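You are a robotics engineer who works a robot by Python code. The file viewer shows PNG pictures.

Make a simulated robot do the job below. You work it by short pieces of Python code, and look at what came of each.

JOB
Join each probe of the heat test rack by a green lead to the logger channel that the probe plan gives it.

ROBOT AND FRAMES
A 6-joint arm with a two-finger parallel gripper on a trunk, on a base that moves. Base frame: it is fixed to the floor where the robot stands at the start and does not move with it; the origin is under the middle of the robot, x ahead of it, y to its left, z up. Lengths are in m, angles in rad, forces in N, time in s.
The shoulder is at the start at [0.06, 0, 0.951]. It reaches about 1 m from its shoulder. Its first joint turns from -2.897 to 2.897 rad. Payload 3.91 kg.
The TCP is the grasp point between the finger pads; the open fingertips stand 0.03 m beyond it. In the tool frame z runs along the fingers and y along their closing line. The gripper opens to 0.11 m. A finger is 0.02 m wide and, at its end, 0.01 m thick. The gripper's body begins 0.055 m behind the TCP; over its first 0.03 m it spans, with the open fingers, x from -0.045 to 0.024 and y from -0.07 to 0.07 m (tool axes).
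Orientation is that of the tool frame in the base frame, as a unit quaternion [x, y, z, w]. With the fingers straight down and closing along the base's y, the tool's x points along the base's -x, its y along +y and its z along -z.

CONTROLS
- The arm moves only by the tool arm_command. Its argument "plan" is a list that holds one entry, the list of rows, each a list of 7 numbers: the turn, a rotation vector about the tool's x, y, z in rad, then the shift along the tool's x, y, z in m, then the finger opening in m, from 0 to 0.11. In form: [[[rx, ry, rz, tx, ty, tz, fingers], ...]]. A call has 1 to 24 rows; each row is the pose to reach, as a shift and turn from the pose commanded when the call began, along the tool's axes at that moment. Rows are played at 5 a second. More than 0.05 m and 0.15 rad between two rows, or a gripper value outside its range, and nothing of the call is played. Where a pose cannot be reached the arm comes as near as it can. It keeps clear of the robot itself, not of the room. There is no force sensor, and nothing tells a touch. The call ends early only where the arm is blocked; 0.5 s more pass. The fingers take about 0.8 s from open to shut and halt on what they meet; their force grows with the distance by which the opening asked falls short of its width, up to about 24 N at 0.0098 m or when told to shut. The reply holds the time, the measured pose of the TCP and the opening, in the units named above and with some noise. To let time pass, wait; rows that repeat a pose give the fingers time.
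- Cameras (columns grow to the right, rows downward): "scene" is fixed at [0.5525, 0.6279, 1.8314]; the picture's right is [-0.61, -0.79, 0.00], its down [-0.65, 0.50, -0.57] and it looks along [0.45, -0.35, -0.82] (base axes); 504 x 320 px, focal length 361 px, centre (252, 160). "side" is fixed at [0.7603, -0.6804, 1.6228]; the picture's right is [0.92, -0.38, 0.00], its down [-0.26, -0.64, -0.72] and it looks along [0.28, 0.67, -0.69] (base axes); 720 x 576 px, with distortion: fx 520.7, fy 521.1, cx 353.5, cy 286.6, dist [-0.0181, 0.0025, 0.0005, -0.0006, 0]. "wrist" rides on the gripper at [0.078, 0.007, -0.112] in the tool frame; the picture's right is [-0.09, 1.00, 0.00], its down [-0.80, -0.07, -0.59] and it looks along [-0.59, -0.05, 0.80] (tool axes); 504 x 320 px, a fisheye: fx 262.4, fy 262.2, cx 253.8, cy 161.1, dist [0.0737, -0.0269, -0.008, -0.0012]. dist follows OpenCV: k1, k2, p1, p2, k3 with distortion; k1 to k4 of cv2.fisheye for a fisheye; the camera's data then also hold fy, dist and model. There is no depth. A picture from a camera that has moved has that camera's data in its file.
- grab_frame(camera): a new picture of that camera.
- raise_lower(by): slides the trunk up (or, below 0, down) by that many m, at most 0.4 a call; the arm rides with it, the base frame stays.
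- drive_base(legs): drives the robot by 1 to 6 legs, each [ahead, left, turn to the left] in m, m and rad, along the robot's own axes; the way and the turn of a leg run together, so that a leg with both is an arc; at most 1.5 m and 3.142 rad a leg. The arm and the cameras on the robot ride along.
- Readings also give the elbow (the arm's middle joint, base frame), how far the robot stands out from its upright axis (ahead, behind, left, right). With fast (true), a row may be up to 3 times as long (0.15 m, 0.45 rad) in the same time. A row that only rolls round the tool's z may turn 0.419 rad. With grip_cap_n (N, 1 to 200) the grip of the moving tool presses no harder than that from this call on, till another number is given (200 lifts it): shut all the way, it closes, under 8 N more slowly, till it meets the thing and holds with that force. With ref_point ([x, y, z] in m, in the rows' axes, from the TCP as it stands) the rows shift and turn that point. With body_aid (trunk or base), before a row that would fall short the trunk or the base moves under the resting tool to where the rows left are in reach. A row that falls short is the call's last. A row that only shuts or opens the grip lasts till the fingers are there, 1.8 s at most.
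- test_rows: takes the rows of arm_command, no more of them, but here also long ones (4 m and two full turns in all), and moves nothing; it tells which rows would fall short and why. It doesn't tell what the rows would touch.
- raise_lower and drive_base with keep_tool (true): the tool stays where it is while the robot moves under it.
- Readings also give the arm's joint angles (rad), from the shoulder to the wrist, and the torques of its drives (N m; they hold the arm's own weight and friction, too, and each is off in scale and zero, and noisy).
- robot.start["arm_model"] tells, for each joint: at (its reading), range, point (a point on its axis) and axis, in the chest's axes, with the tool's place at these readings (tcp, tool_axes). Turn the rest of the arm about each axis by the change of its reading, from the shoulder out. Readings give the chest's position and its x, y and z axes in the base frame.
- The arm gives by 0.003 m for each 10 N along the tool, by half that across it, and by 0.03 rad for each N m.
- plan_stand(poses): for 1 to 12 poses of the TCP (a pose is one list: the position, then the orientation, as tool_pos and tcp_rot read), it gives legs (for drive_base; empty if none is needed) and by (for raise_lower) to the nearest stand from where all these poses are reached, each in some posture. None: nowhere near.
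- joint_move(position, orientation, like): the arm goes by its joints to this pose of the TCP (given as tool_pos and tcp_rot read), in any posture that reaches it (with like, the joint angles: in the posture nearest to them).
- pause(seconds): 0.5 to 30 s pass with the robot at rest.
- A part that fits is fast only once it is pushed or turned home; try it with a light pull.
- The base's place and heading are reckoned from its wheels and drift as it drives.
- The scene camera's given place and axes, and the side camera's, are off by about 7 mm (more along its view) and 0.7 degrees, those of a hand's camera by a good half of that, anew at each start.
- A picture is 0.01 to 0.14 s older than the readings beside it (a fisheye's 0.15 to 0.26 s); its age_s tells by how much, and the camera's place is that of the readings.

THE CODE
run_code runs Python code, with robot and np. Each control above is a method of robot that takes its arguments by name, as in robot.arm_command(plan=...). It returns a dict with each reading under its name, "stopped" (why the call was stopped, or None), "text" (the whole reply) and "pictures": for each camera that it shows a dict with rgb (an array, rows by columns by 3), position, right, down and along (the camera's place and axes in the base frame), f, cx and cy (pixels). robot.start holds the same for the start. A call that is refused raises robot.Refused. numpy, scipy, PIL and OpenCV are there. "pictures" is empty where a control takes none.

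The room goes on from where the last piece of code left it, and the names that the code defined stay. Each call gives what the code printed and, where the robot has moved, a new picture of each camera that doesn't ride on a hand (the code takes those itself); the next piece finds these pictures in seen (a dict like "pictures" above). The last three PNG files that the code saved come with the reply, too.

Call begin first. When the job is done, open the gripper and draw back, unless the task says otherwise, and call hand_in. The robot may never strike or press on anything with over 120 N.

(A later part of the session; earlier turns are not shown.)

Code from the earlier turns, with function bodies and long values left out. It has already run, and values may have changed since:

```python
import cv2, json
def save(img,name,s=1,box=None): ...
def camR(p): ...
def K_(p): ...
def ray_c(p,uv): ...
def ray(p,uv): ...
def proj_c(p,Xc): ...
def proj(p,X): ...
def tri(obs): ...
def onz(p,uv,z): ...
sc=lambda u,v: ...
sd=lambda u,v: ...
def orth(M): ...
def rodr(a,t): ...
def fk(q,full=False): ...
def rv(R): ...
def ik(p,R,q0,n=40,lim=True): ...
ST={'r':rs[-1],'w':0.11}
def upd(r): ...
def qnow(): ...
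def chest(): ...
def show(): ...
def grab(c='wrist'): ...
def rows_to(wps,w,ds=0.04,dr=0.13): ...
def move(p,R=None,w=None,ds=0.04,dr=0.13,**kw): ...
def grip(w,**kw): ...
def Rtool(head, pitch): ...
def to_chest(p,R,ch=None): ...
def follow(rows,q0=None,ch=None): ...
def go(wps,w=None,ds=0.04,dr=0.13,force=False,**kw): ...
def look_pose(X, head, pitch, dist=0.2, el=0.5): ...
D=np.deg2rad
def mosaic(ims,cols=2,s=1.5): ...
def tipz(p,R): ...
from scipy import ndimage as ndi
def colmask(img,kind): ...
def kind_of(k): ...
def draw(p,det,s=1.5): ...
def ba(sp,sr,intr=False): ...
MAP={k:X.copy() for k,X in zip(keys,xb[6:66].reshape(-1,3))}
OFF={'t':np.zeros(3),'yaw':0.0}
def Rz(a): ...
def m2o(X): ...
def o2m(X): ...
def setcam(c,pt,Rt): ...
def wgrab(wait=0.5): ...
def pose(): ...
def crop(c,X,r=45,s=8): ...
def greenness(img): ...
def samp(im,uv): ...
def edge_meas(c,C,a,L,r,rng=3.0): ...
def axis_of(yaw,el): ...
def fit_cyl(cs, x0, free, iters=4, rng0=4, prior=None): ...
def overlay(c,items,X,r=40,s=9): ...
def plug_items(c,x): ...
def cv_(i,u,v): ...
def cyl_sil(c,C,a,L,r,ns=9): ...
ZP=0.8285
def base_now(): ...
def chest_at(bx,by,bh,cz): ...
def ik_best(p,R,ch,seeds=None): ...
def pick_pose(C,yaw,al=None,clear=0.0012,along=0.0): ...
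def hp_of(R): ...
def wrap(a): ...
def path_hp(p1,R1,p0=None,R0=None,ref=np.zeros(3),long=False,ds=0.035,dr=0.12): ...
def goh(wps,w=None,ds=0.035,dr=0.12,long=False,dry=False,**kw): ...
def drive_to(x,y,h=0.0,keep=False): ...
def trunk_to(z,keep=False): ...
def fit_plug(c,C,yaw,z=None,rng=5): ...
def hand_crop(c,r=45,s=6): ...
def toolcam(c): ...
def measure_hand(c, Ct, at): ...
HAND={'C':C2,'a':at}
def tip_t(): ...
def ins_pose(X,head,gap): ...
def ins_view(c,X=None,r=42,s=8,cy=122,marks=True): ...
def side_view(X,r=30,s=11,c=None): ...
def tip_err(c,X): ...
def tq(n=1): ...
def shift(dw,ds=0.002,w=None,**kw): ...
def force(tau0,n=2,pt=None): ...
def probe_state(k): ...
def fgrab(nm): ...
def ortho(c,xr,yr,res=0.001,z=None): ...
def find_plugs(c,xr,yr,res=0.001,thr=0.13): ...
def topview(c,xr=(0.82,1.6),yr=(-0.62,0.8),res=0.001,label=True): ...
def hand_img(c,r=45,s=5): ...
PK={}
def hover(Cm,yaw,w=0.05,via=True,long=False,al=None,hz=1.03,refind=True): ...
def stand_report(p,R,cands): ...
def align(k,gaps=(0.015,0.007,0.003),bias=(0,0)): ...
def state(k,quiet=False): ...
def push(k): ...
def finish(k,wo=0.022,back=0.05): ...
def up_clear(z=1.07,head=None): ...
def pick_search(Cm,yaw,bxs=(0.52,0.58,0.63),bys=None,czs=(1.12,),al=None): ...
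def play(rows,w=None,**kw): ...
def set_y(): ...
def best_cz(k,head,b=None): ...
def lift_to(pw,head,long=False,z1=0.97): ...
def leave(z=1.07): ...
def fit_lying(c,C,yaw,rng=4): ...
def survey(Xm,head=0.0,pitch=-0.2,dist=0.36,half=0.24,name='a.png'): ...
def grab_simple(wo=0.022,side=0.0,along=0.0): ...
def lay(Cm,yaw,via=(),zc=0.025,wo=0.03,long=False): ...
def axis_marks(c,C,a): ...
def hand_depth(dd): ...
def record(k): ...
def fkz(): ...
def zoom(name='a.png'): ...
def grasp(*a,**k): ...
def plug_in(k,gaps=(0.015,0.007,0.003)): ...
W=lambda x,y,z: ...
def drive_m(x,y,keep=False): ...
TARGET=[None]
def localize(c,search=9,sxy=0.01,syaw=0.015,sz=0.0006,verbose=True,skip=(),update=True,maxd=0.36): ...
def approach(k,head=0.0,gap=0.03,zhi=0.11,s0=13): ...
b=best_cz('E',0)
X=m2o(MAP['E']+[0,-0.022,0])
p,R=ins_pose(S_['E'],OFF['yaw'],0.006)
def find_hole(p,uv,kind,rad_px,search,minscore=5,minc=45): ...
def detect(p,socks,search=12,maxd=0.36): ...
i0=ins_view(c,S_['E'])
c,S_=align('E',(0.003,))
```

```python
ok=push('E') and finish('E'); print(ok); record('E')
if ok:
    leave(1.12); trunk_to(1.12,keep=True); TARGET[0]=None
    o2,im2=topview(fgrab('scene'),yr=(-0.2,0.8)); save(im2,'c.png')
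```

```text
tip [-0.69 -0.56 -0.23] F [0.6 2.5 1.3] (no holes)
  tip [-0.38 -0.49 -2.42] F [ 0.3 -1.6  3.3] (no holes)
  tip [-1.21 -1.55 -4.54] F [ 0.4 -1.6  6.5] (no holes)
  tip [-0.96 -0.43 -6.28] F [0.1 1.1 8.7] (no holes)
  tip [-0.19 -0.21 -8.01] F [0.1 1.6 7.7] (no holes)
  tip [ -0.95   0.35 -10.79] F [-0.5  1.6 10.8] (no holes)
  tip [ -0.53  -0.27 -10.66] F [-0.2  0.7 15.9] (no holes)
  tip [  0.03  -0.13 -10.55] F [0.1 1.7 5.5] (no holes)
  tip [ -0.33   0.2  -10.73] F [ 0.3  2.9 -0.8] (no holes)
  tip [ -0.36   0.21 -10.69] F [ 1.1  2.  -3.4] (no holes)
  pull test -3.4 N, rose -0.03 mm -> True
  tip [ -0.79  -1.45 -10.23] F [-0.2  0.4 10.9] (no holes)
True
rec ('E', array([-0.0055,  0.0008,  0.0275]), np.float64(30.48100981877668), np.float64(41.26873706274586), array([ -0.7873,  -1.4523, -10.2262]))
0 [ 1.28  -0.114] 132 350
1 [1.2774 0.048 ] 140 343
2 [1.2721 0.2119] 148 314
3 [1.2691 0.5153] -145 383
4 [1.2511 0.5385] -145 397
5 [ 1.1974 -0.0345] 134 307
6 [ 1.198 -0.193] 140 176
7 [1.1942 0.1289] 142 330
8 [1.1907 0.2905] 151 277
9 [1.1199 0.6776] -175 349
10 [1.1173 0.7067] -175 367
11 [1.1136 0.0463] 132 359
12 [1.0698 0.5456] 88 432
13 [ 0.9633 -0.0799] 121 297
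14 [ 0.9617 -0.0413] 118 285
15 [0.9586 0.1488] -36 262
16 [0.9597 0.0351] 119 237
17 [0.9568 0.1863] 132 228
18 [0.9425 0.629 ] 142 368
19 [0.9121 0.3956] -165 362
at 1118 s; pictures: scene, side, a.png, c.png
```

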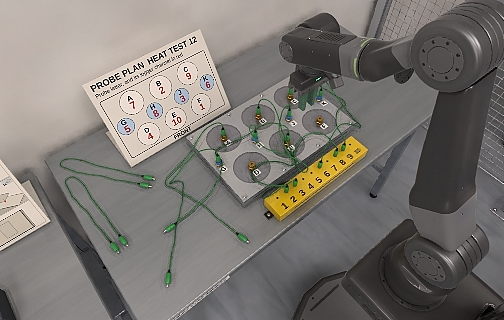

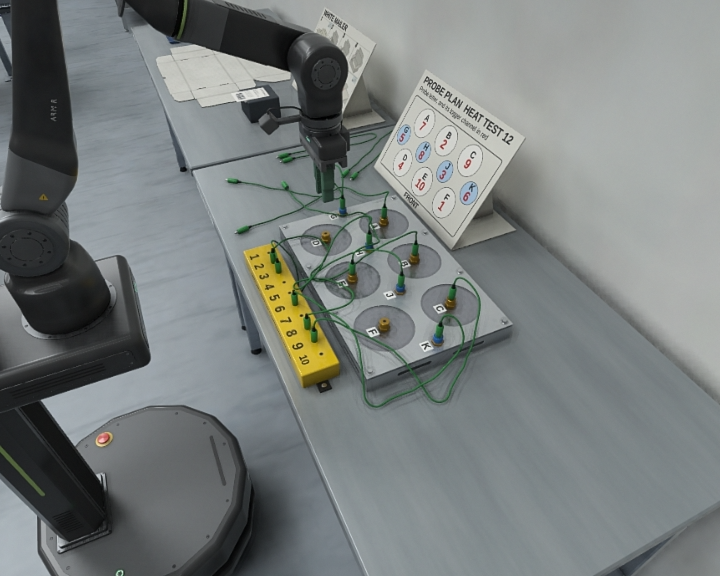

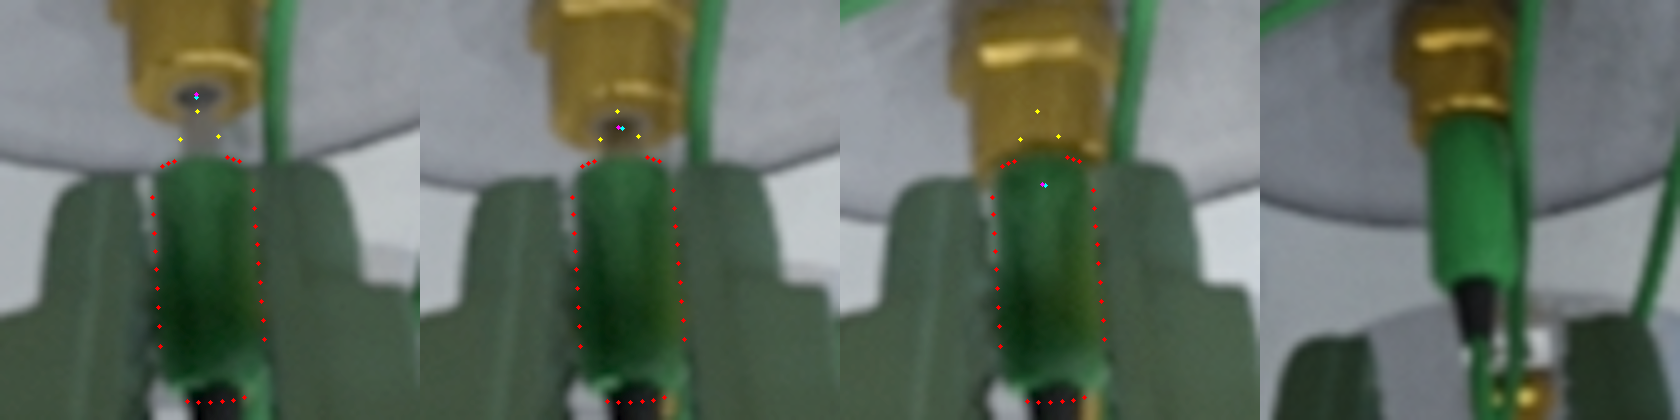

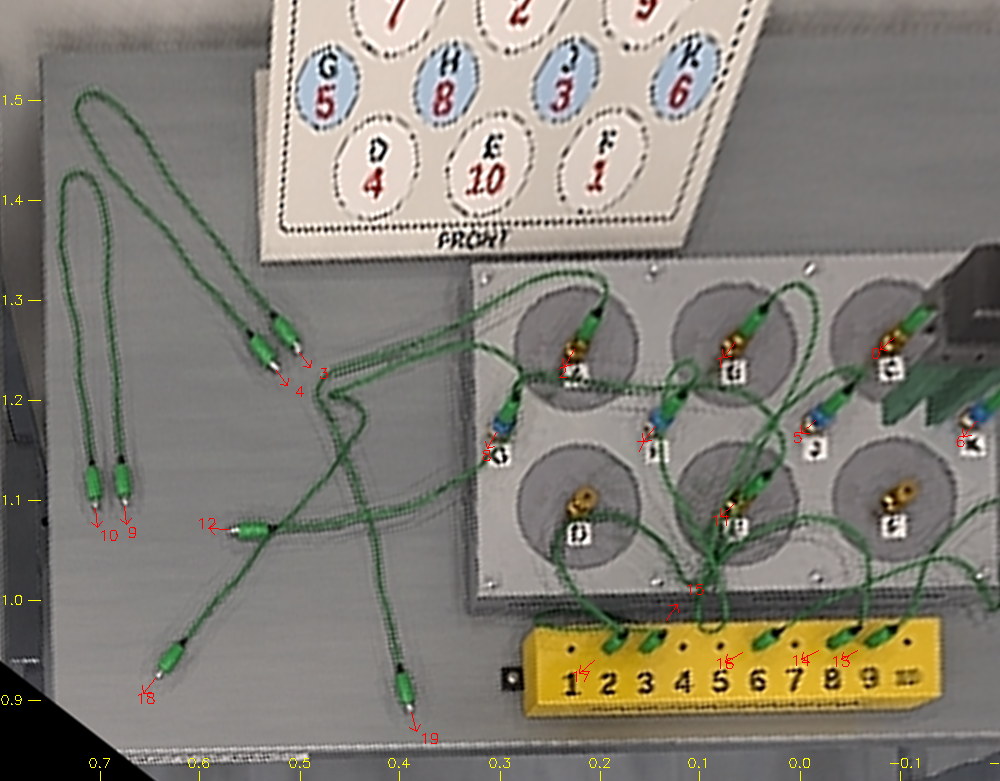

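```python
drive_m(0.52,0.52); goh([(W(1.05,0.52,1.08),Rtool(D(-60),D(-15)))])
x,e=hover([1.07,0.546],D(88),hz=1.0,w=0.06,al=D(75)); show(); c=PK['c']
save(c['rgb'],'a.png',2); save(overlay(c,plug_items(c,x),x[:3],50,8),'b.png')
```

```text
found [3.0676 4.6029 0.    ] 1.9496977492917418
hover fit [1.0993 0.5046 0.8285 1.5374 0.     0.0283 0.0064] 0.13 30
t 1125.7 pos [1.0971, 0.4899, 0.9092] rot [0.738, 0.662, 0.099, -0.088] w 0.0591 q [-0.014  0.89   1.534  0.398  0.74   1.328] base [0.5472, 0.5211, -0.063] chest [0.5515, 0.5244, 1.1204]
at 1126 s; pictures: scene, side, a.png, b.png
```

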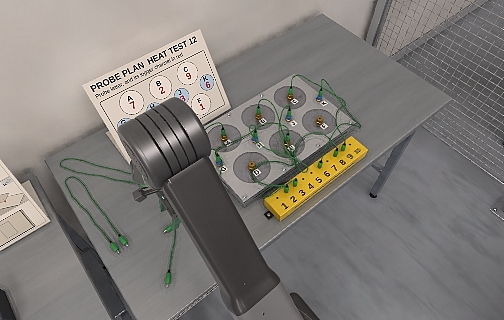

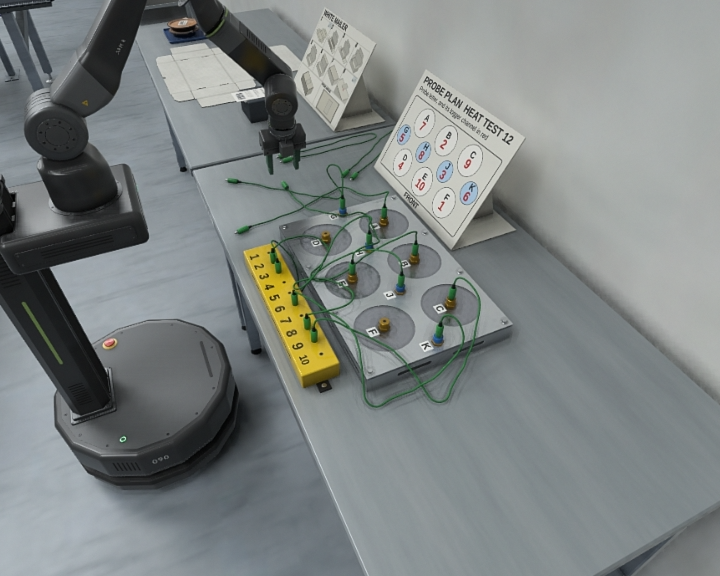

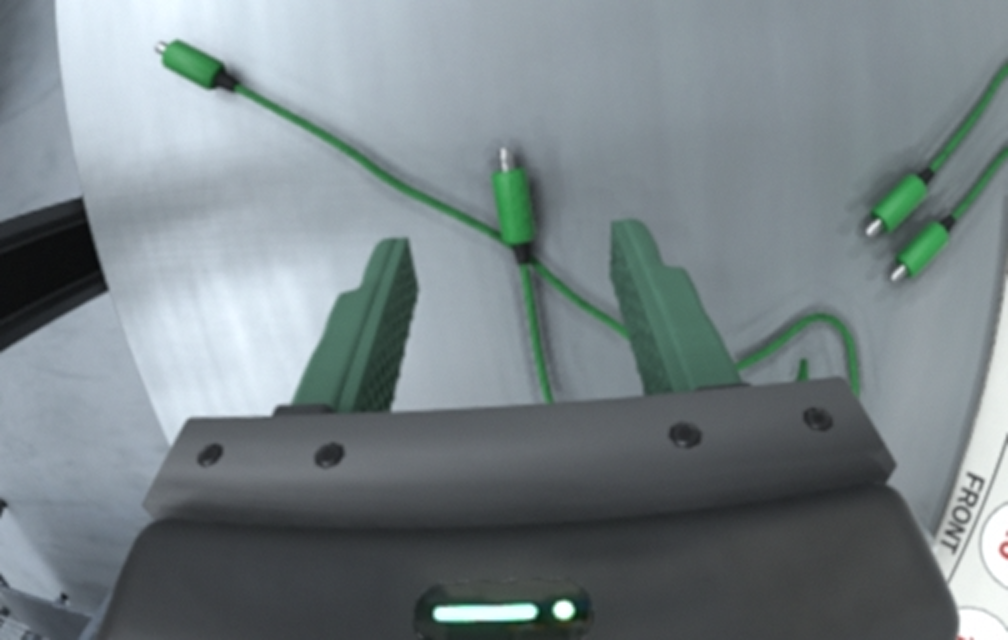

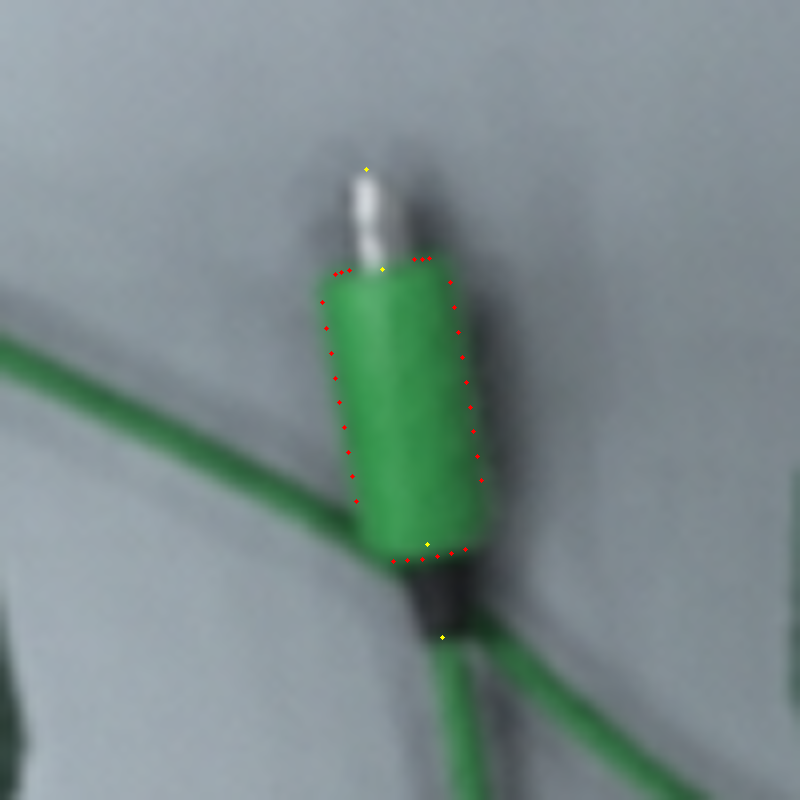

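```python
def grab_simple(wo=0.022,side=0.0,along=0.0,clear=0.0012):
    x=PK['x']; al=PK['al']; ey=np.array([0,1.,0])
    for dz in (0.035,0.014,0.0):
        p,R=pick_pose(x[:3],x[3],al,along=along); p=p+R@ey*(side-0.0007)+[0,0,clear-0.0012]
        goh([(p+[0,0,dz],R)],w=wo,ds=0.012 if dz else 0.003); c=wgrab()
        if dz:
            x2,e,n=fit_lying(c,x[:3],x[3],3)
            if e<0.6 and np.linalg.norm(x2[:2]-x[:2])<0.004: x=x2
            t0=tq(1)
        print(' dz',dz,'poserr',np.round((pose()[0]-p-[0,0,dz])*1e3,1))
    print(' F',force(t0,1,np.array([0,0,0.03])))
    grip(0.0); cb=wgrab(); print(' width',ST['r']['width']); PK['along']=along; PK['clear']=clear
    p,R=pose(); shift(-R[:,2]*0.025,ds=0.01); cc=wgrab()
    save(np.hstack([hand_img(c,60,4),hand_img(cb,60,4),hand_img(cc,60,4)]),'b.png'); return 0.0105<ST['r']['width']<0.0137
def lay(Cm,yaw,via=(),zc=0.025,wo=0.03,long=False):
    p,R=pick_pose(m2o([Cm[0],Cm[1],ZP]),yaw+OFF['yaw'],PK['al'],along=PK['along']); p=p+[0,0,PK['clear']-0.0012]
    goh(list(via)+[(p+[0,0,zc],R)],ds=0.025,long=long); goh([(p+[0,0,0.006],R)],ds=0.01); wgrab(); goh([(p+[0,0,0.0005],R)],ds=0.003)
    grip(wo); shift([0,0,0.06],ds=0.02)
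if grab_simple(0.02,0.0,0.007,0.002):
    lay([0.985,0.505],D(160),zc=0.03)
    o,c=survey([1.03,0.5],pitch=-0.15,dist=0.40,half=0.22,name='a.png')
```

```text
dz 0.035 poserr [-0.3 -0.9  1.2]
 dz 0.014 poserr [ 0.3 -0.6  0.3]
 dz 0.0 poserr [0.1 0.6 0. ]
 F [-0.3727 -0.1591  0.2943]
 width 0.0128
0 [0.9842 0.5051] 124 349
1 [0.9452 0.6358] 141 334
2 [0.913  0.4021] 15 351
at 1142 s; pictures: scene, side, b.png, a.png
```

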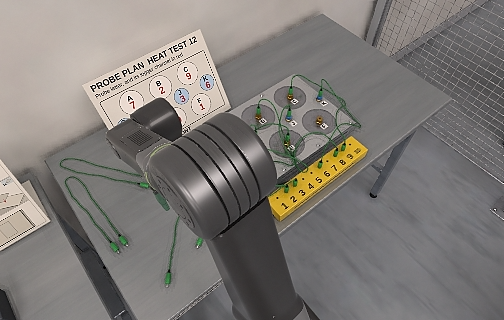

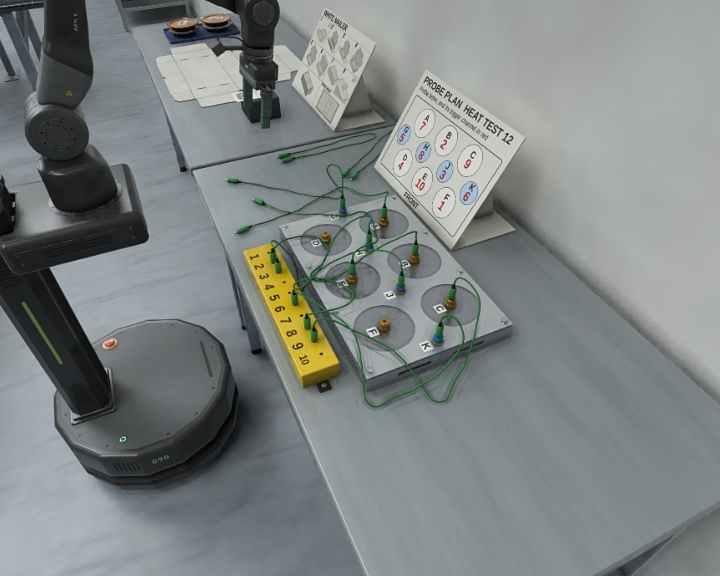

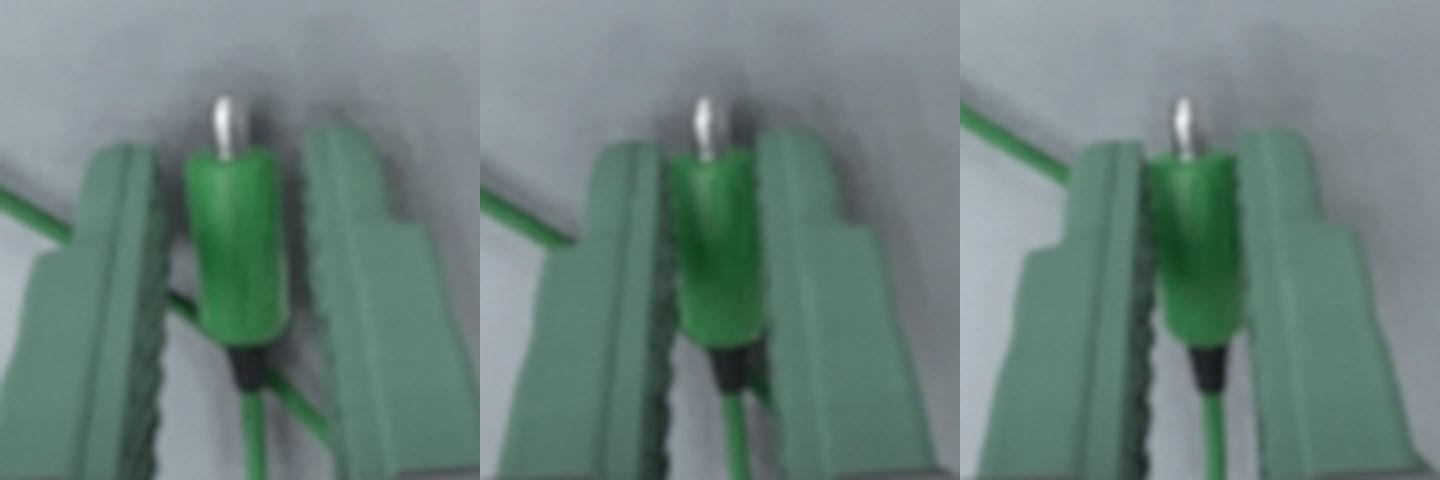

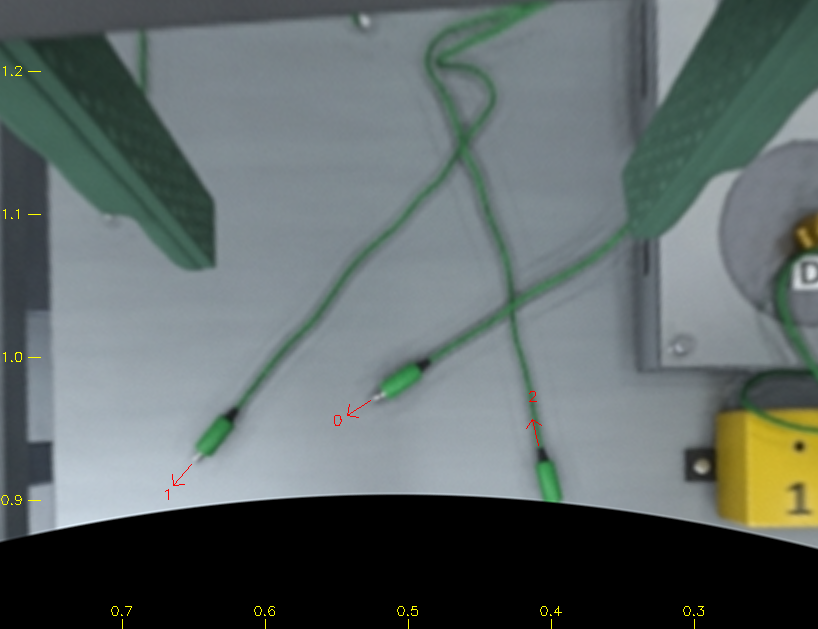

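```python
goh([(W(1.02,0.5,1.06),Rtool(D(-45),D(-20)))])
x,e=hover([0.984,0.505],D(124),hz=0.99,w=0.04); show(); save(PK['c']['rgb'],'a.png',1.5)
if e<0.45 and grasp():
    p1,R1=pose(); goh([(np.array([p1[0],p1[1],0.97]),R1),(W(1.0,0.44,1.12),Rtool(D(-25),D(-10))),(W(1.02,0.33,1.24),Rtool(0,D(10)))],ds=0.025)
    drive_m(0.45,0.15,True)
    goh([(W(1.03,0.15,1.35),Rtool(0,D(15)))],ds=0.025); upd(robot.pause(seconds=1)); zoom('c.png')
```

```text
found [-0.0428 -0.0258  0.    ] 0.8032954235542145
hover fit [1.0072 0.4646 0.8285 2.1063 0.     0.0262 0.0064] 0.22 30
t 1147.3 pos [1.0184, 0.4489, 0.9061] rot [0.452, 0.774, 0.224, -0.383] w 0.0404 q [0.246 1.098 1.337 0.572 1.489 0.457] base [0.5472, 0.5211, -0.063] chest [0.5517, 0.525, 1.1196]
 dz 0.025 fit d [ 0.1 -0.6] -0.1 L 25.7 0.2 poserr [-0.3 -1.9 -0.2]
 dz 0.008 fit d [-0.5 -0.1] -0.1 L 25.6 0.2 poserr [-1.6 -0.4 -0.1]
 dz 0.0 fit d [-0.4  0.8] 0.1 L 25.0 0.33 poserr [ 0.2  0.8 -0.5]
 width 0.0127 0.0127 z cam/fk -0.1 -0.2 closed [-5.5418  0.8    27.0542] lifted [-5.57    0.8    27.0168] y -0.2 lean 37.0 len 29.96 41.04
at 1170 s; pictures: scene, side, a.png, b.png, c.png
```

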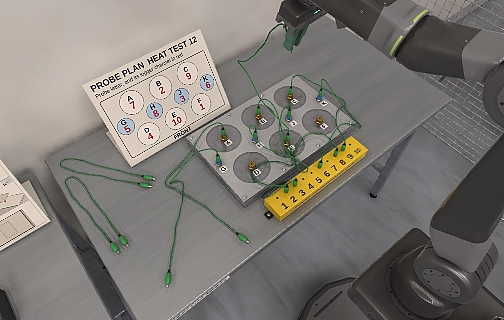

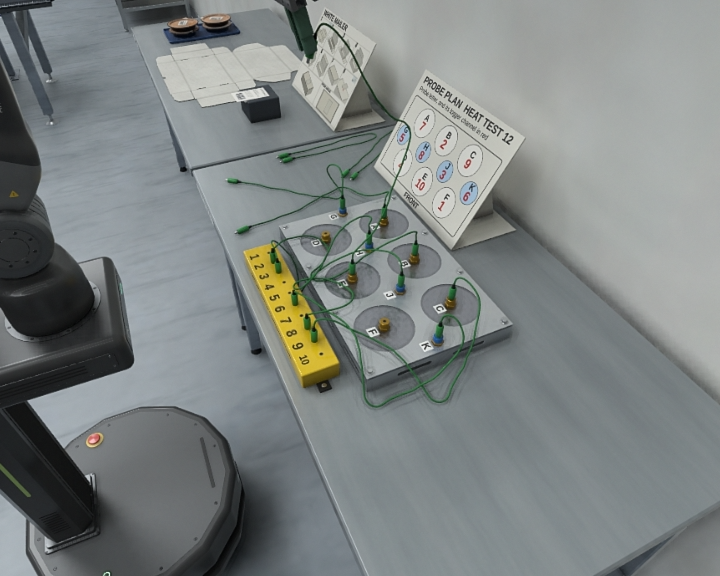

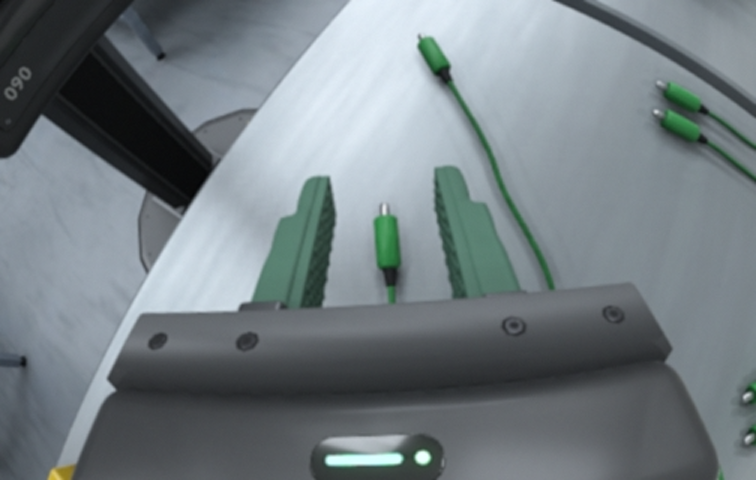

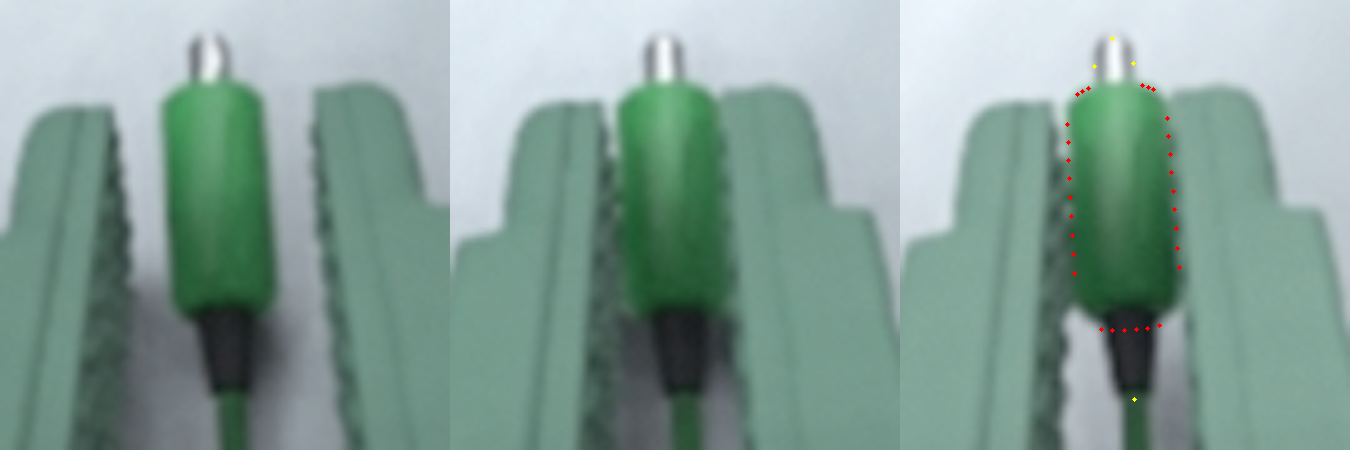

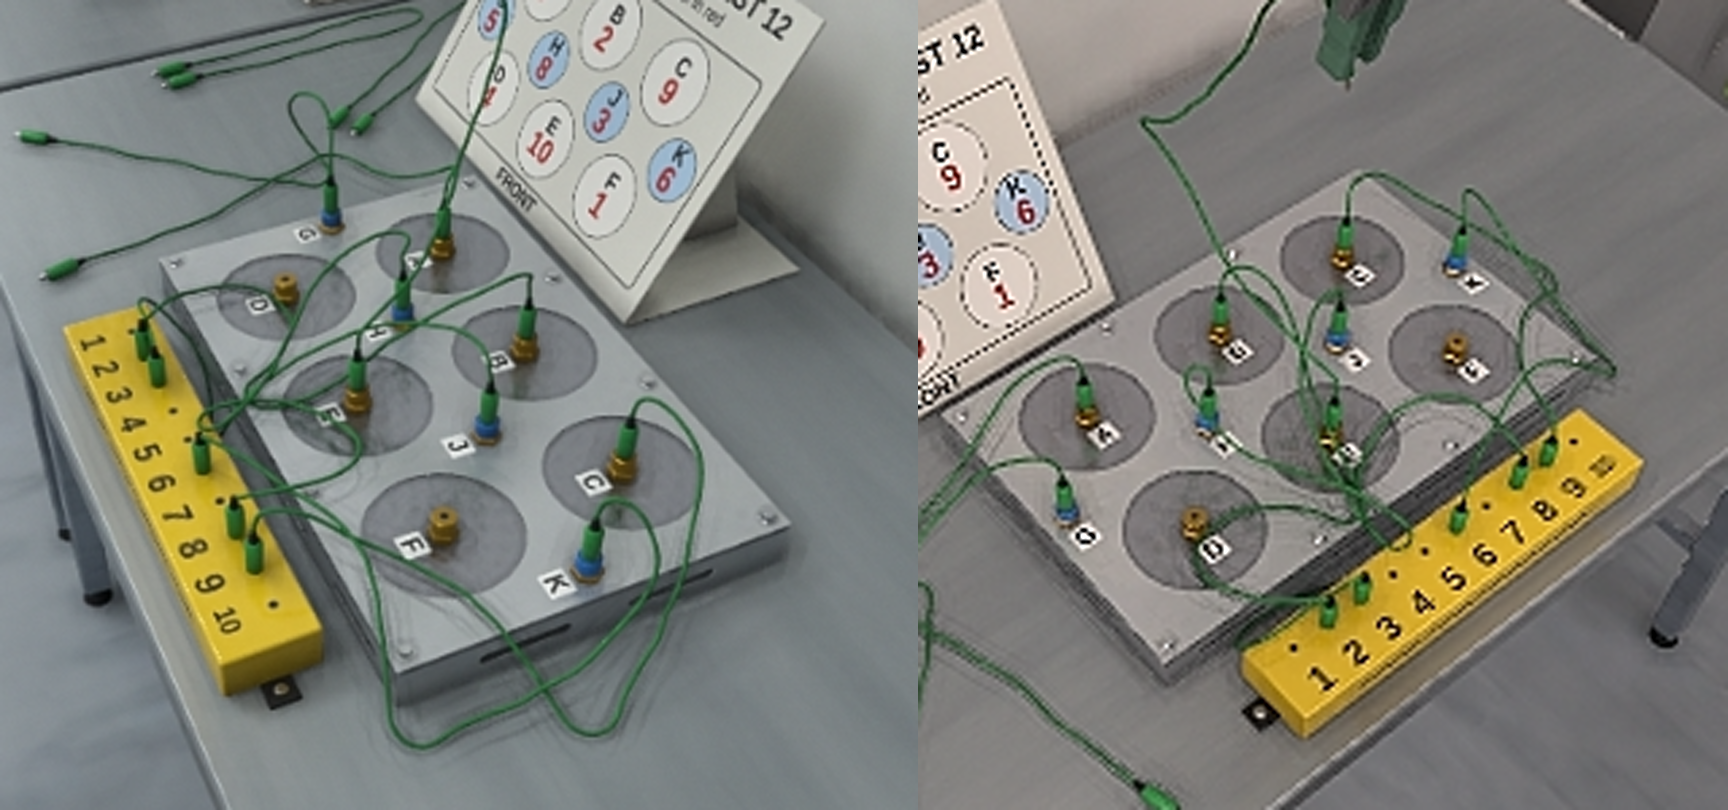

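```python
HAND['C'][1]=0.0008; hand_depth(0.0003)
goh([(W(0.98,0.0,1.33),Rtool(0,D(15)))],ds=0.025)
drive_m(0.42,-0.1,True)
goh([(W(0.88,-0.17,1.2),Rtool(0,D(10)))],ds=0.025); trunk_to(0.95,keep=True)
goh([(W(0.86,-0.22,1.07),Rtool(0,D(5)))],ds=0.025)
goh([(W(0.92,-0.11,1.05),Rtool(OFF['yaw'],D(5)))],ds=0.02)
b=best_cz('10',0); print(b); trunk_to(b[1],keep=True)
print(approach('10',s0=16)); zoom('a.png')
```

```text
(np.float64(0.834), np.float64(0.78), array([-0.2335,  0.0822,  1.8219, -0.1587,  0.6054,  0.2515]))
loc {'7': 0.11, '10': 0.1} d(mm,mrad) [ -0.48 -10.46   0.04   0.06  -0.   -14.45]
loc {'4': 0.05, '5': 0.06, '7': 0.1, '10': 0.01} d(mm,mrad) [-0.2  -0.99  0.31  0.21 -0.01  0.49]
approach 10 [ 1.2  1.4 30.8] q [-0.24  0.05  1.74 -0.21  0.72  0.35]
True
at 1195 s; pictures: scene, side, c.png, a.png
```

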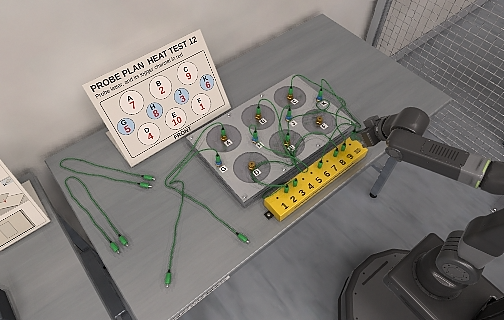

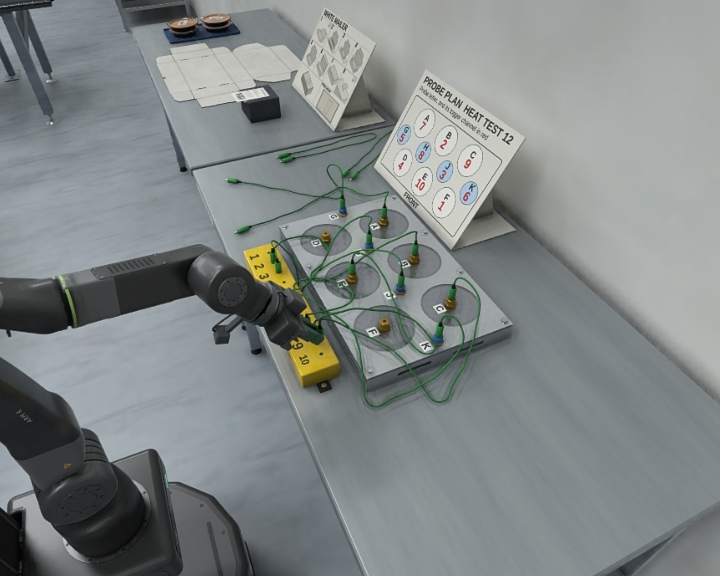

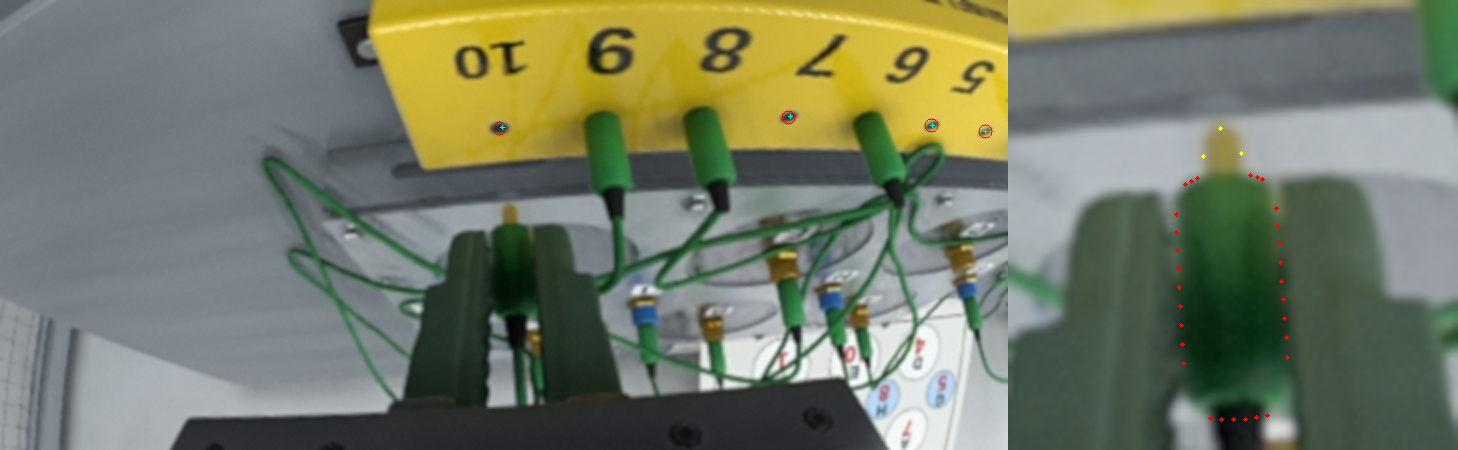

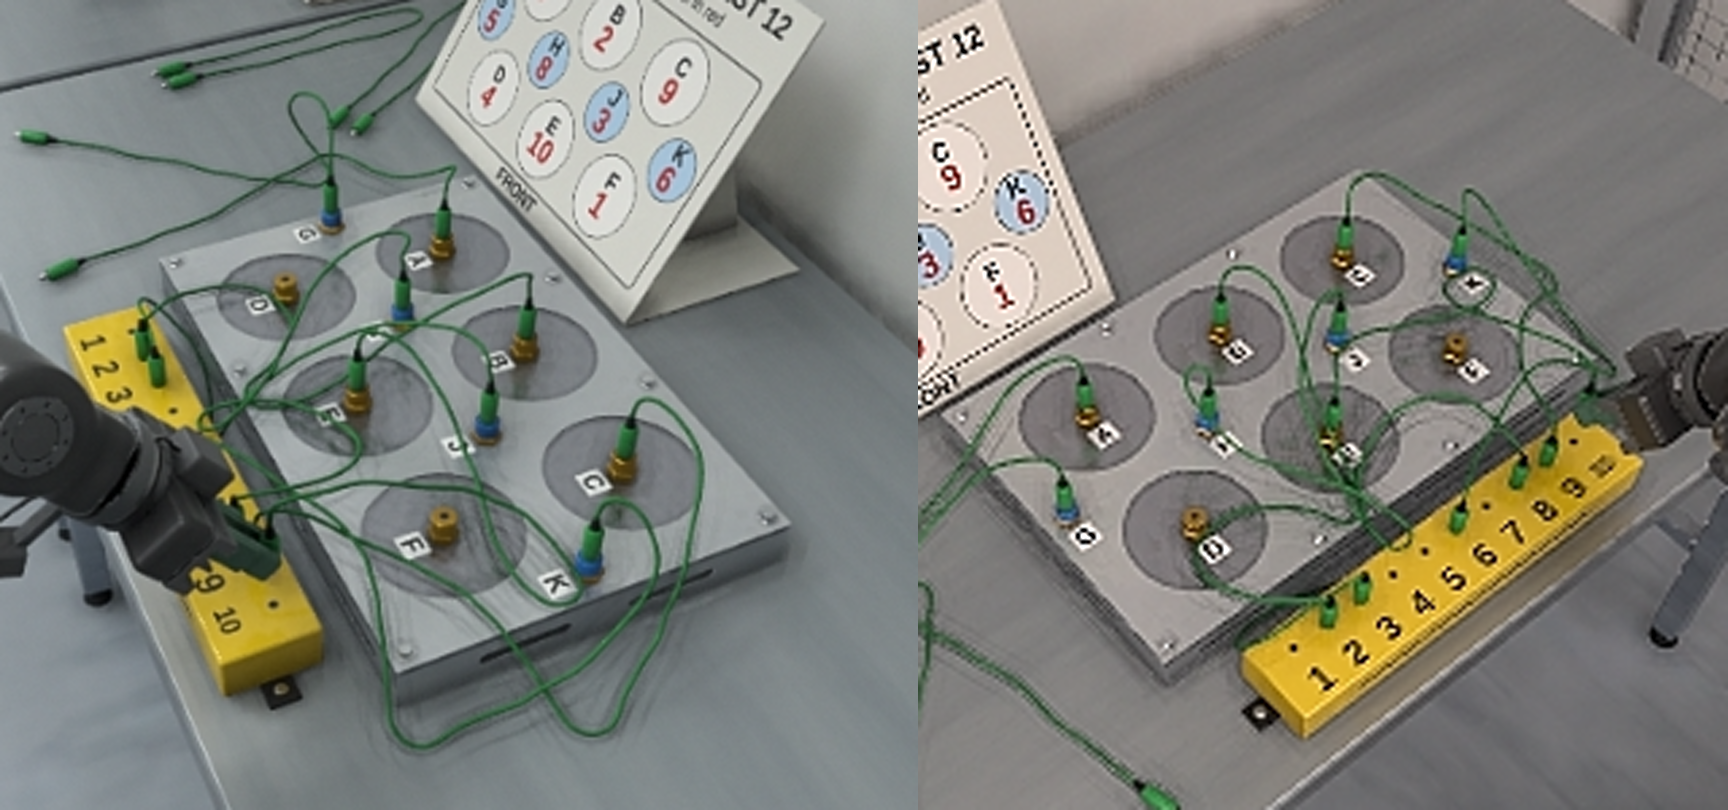

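```python
ok=plug_in('10'); print(ok); record('10')
if ok:
    leave(1.13); trunk_to(1.12,keep=True); TARGET[0]=None
    p,R=look_pose(W(1.04,-0.02,0.87),OFF['yaw'],-0.15,0.38,0.35); goh([(p,R)],w=0.11); c=wgrab(); save(c['rgb'][:220][::-1,::-1].copy(),'c.png',2.5); zoom('b.png')
```

```text
gap 0.015 tip [-0.27 -1.36 13.57] holes ['5', '7', '10']
 gap 0.007 tip [-0.3  -0.23  8.35] holes ['7', '10']
 gap 0.003 tip [-0.24  0.53  2.08] holes ['7', '10']
  tip [ 0.15  0.36 -0.62] F [ 0.  -1.4  0.7] 
  tip [-0.8  -0.15 -1.63] F [ 0.1 -1.2  2.9] 
  tip [-0.51  0.   -3.7 ] F [ 0.  -1.6  5.9] 
  tip [-1.01 -0.26 -4.88] F [-0.8 -3.9  8.8] 
  tip [-1.24  0.47 -9.35] F [-1.  -3.7  7.7] (no holes)
  tip [-1.32  0.4  -9.99] F [ 0.3 -2.9 11.1] (no holes)
  tip [ -0.77  -0.05 -10.39] F [ 0.2 -3.8 15.2] (no holes)
  tip [ -0.91  -0.47 -10.1 ] F [-0.6 -1.2  5.2] (no holes)
  tip [ -1.3    0.79 -10.59] F [-0.4  0.3 -2.6] (no holes)
  pull test -2.6 N, rose -0.2 mm -> True
  tip [ -1.07   1.06 -10.56] F [ 0.2 -3.8 13.4] (no holes)
True
rec ('10', array([-0.0057,  0.0008,  0.0273]), np.float64(30.013555427059874), np.float64(41.12683481066114), array([ -1.0725,   1.061 , -10.5637]))
at 1231 s; pictures: scene, side, a.png, c.png, b.png
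```

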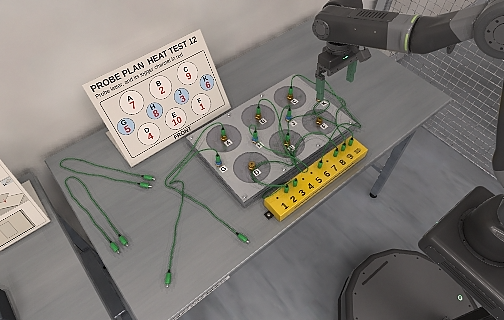

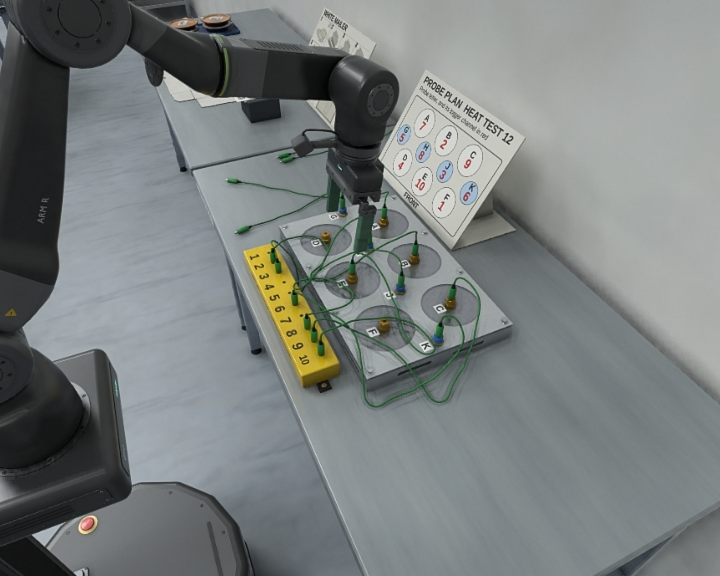

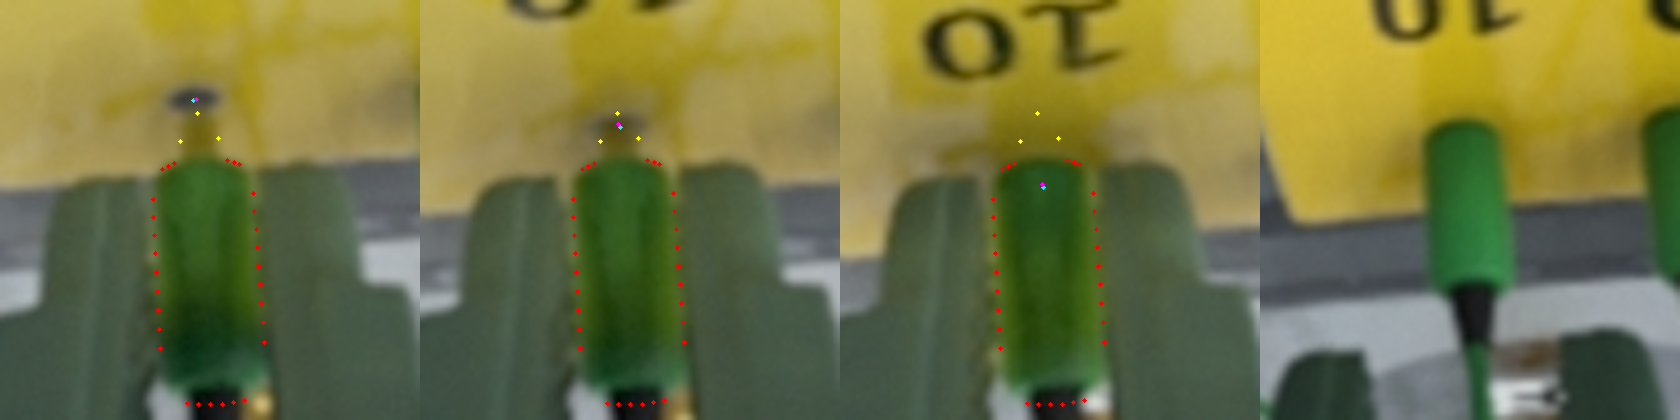

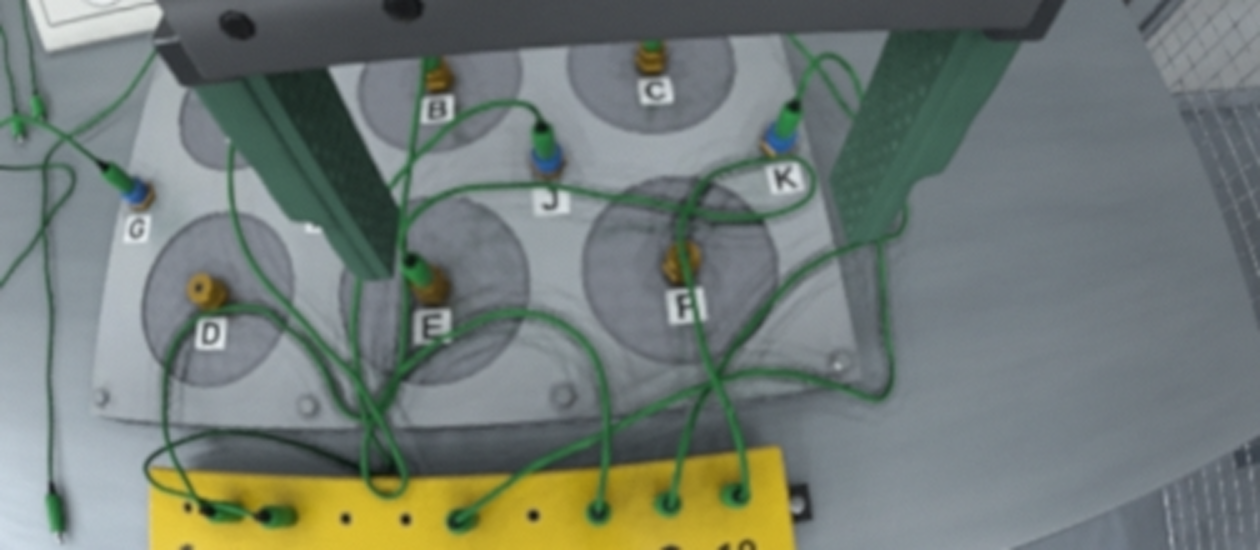

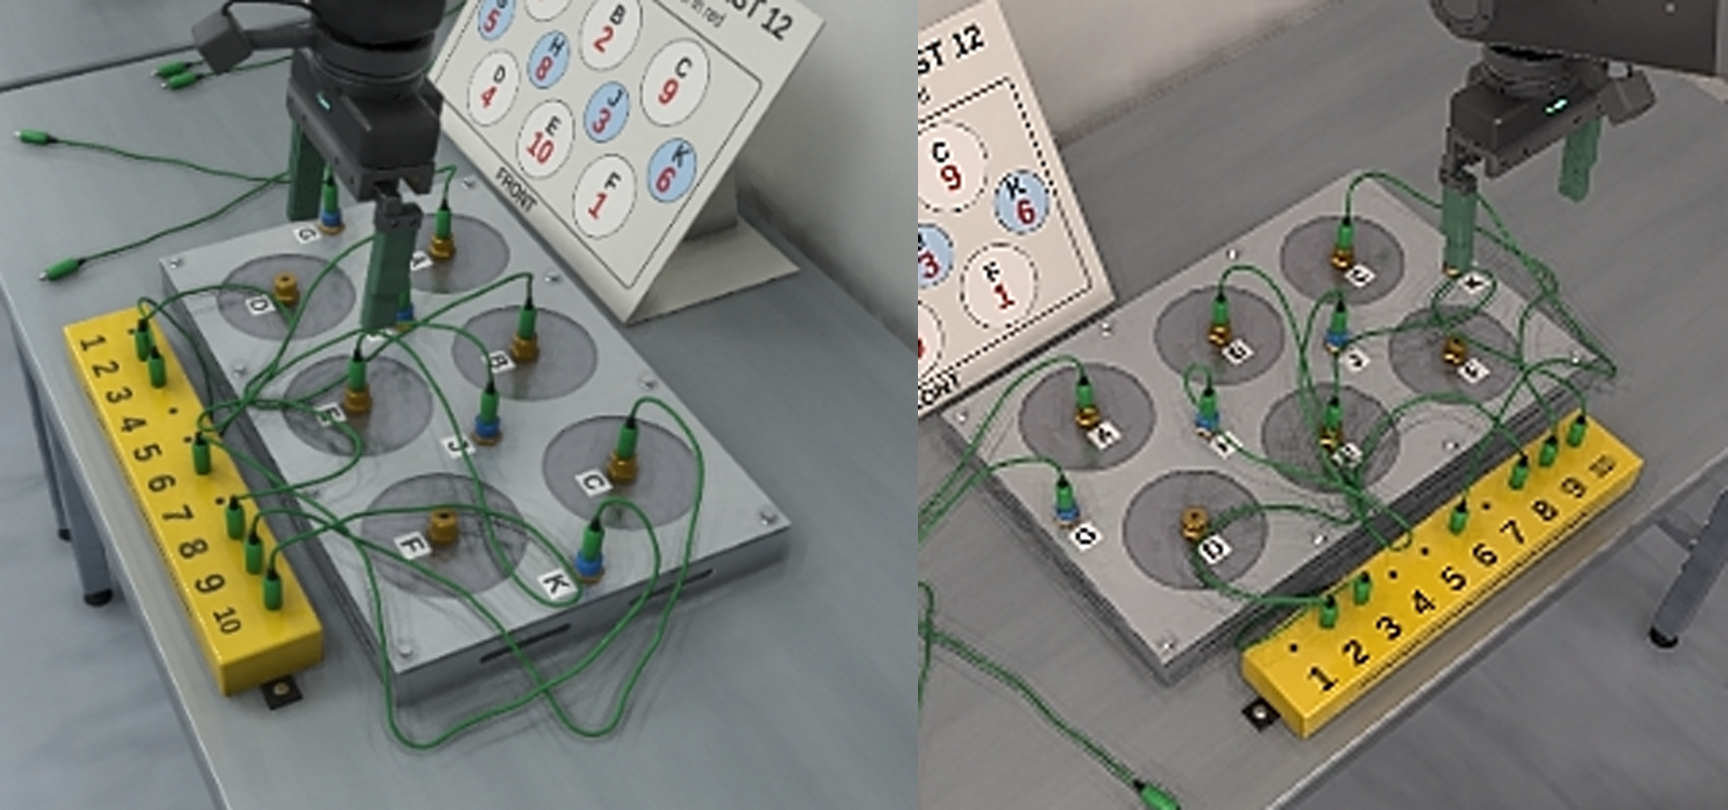

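```python
R=Rtool(OFF['yaw'],0)
def tipto(x,y,z,R=R): return W(x,y,z)-R@np.array([0,0,0.03])
goh([(tipto(1.052,-0.044,0.97),R)],w=0.0); c=wgrab(); i0=c['rgb'][:220][::-1,::-1]
t0=tq(2); goh([(tipto(1.052,-0.044,0.886),R)],ds=0.012); wgrab(); print(force(t0,1,np.array([0,0,0.03])))
t0=tq(2); goh([(tipto(1.052,-0.108,0.886),R)],ds=0.006); c=wgrab(); print(force(t0,1,np.array([0,0,0.03]))); i1=c['rgb'][:220][::-1,::-1]
goh([(tipto(1.052,-0.085,0.886),R)],ds=0.006); goh([(tipto(1.052,-0.075,0.99),R)],ds=0.015)
p,R2=look_pose(W(1.06,-0.06,0.87),OFF['yaw'],-0.3,0.3,0.35); goh([(p,R2)],w=0.11); c=wgrab()
save(np.vstack([i1,c['rgb'][:220][::-1,::-1]]),'c.png',2.2); zoom('b.png')
```

```text
[ 0.6126 -0.575  -0.614 ]
[-0.3182  0.3462  0.366 ]
at 1244 s; pictures: scene, side, c.png, b.png
```

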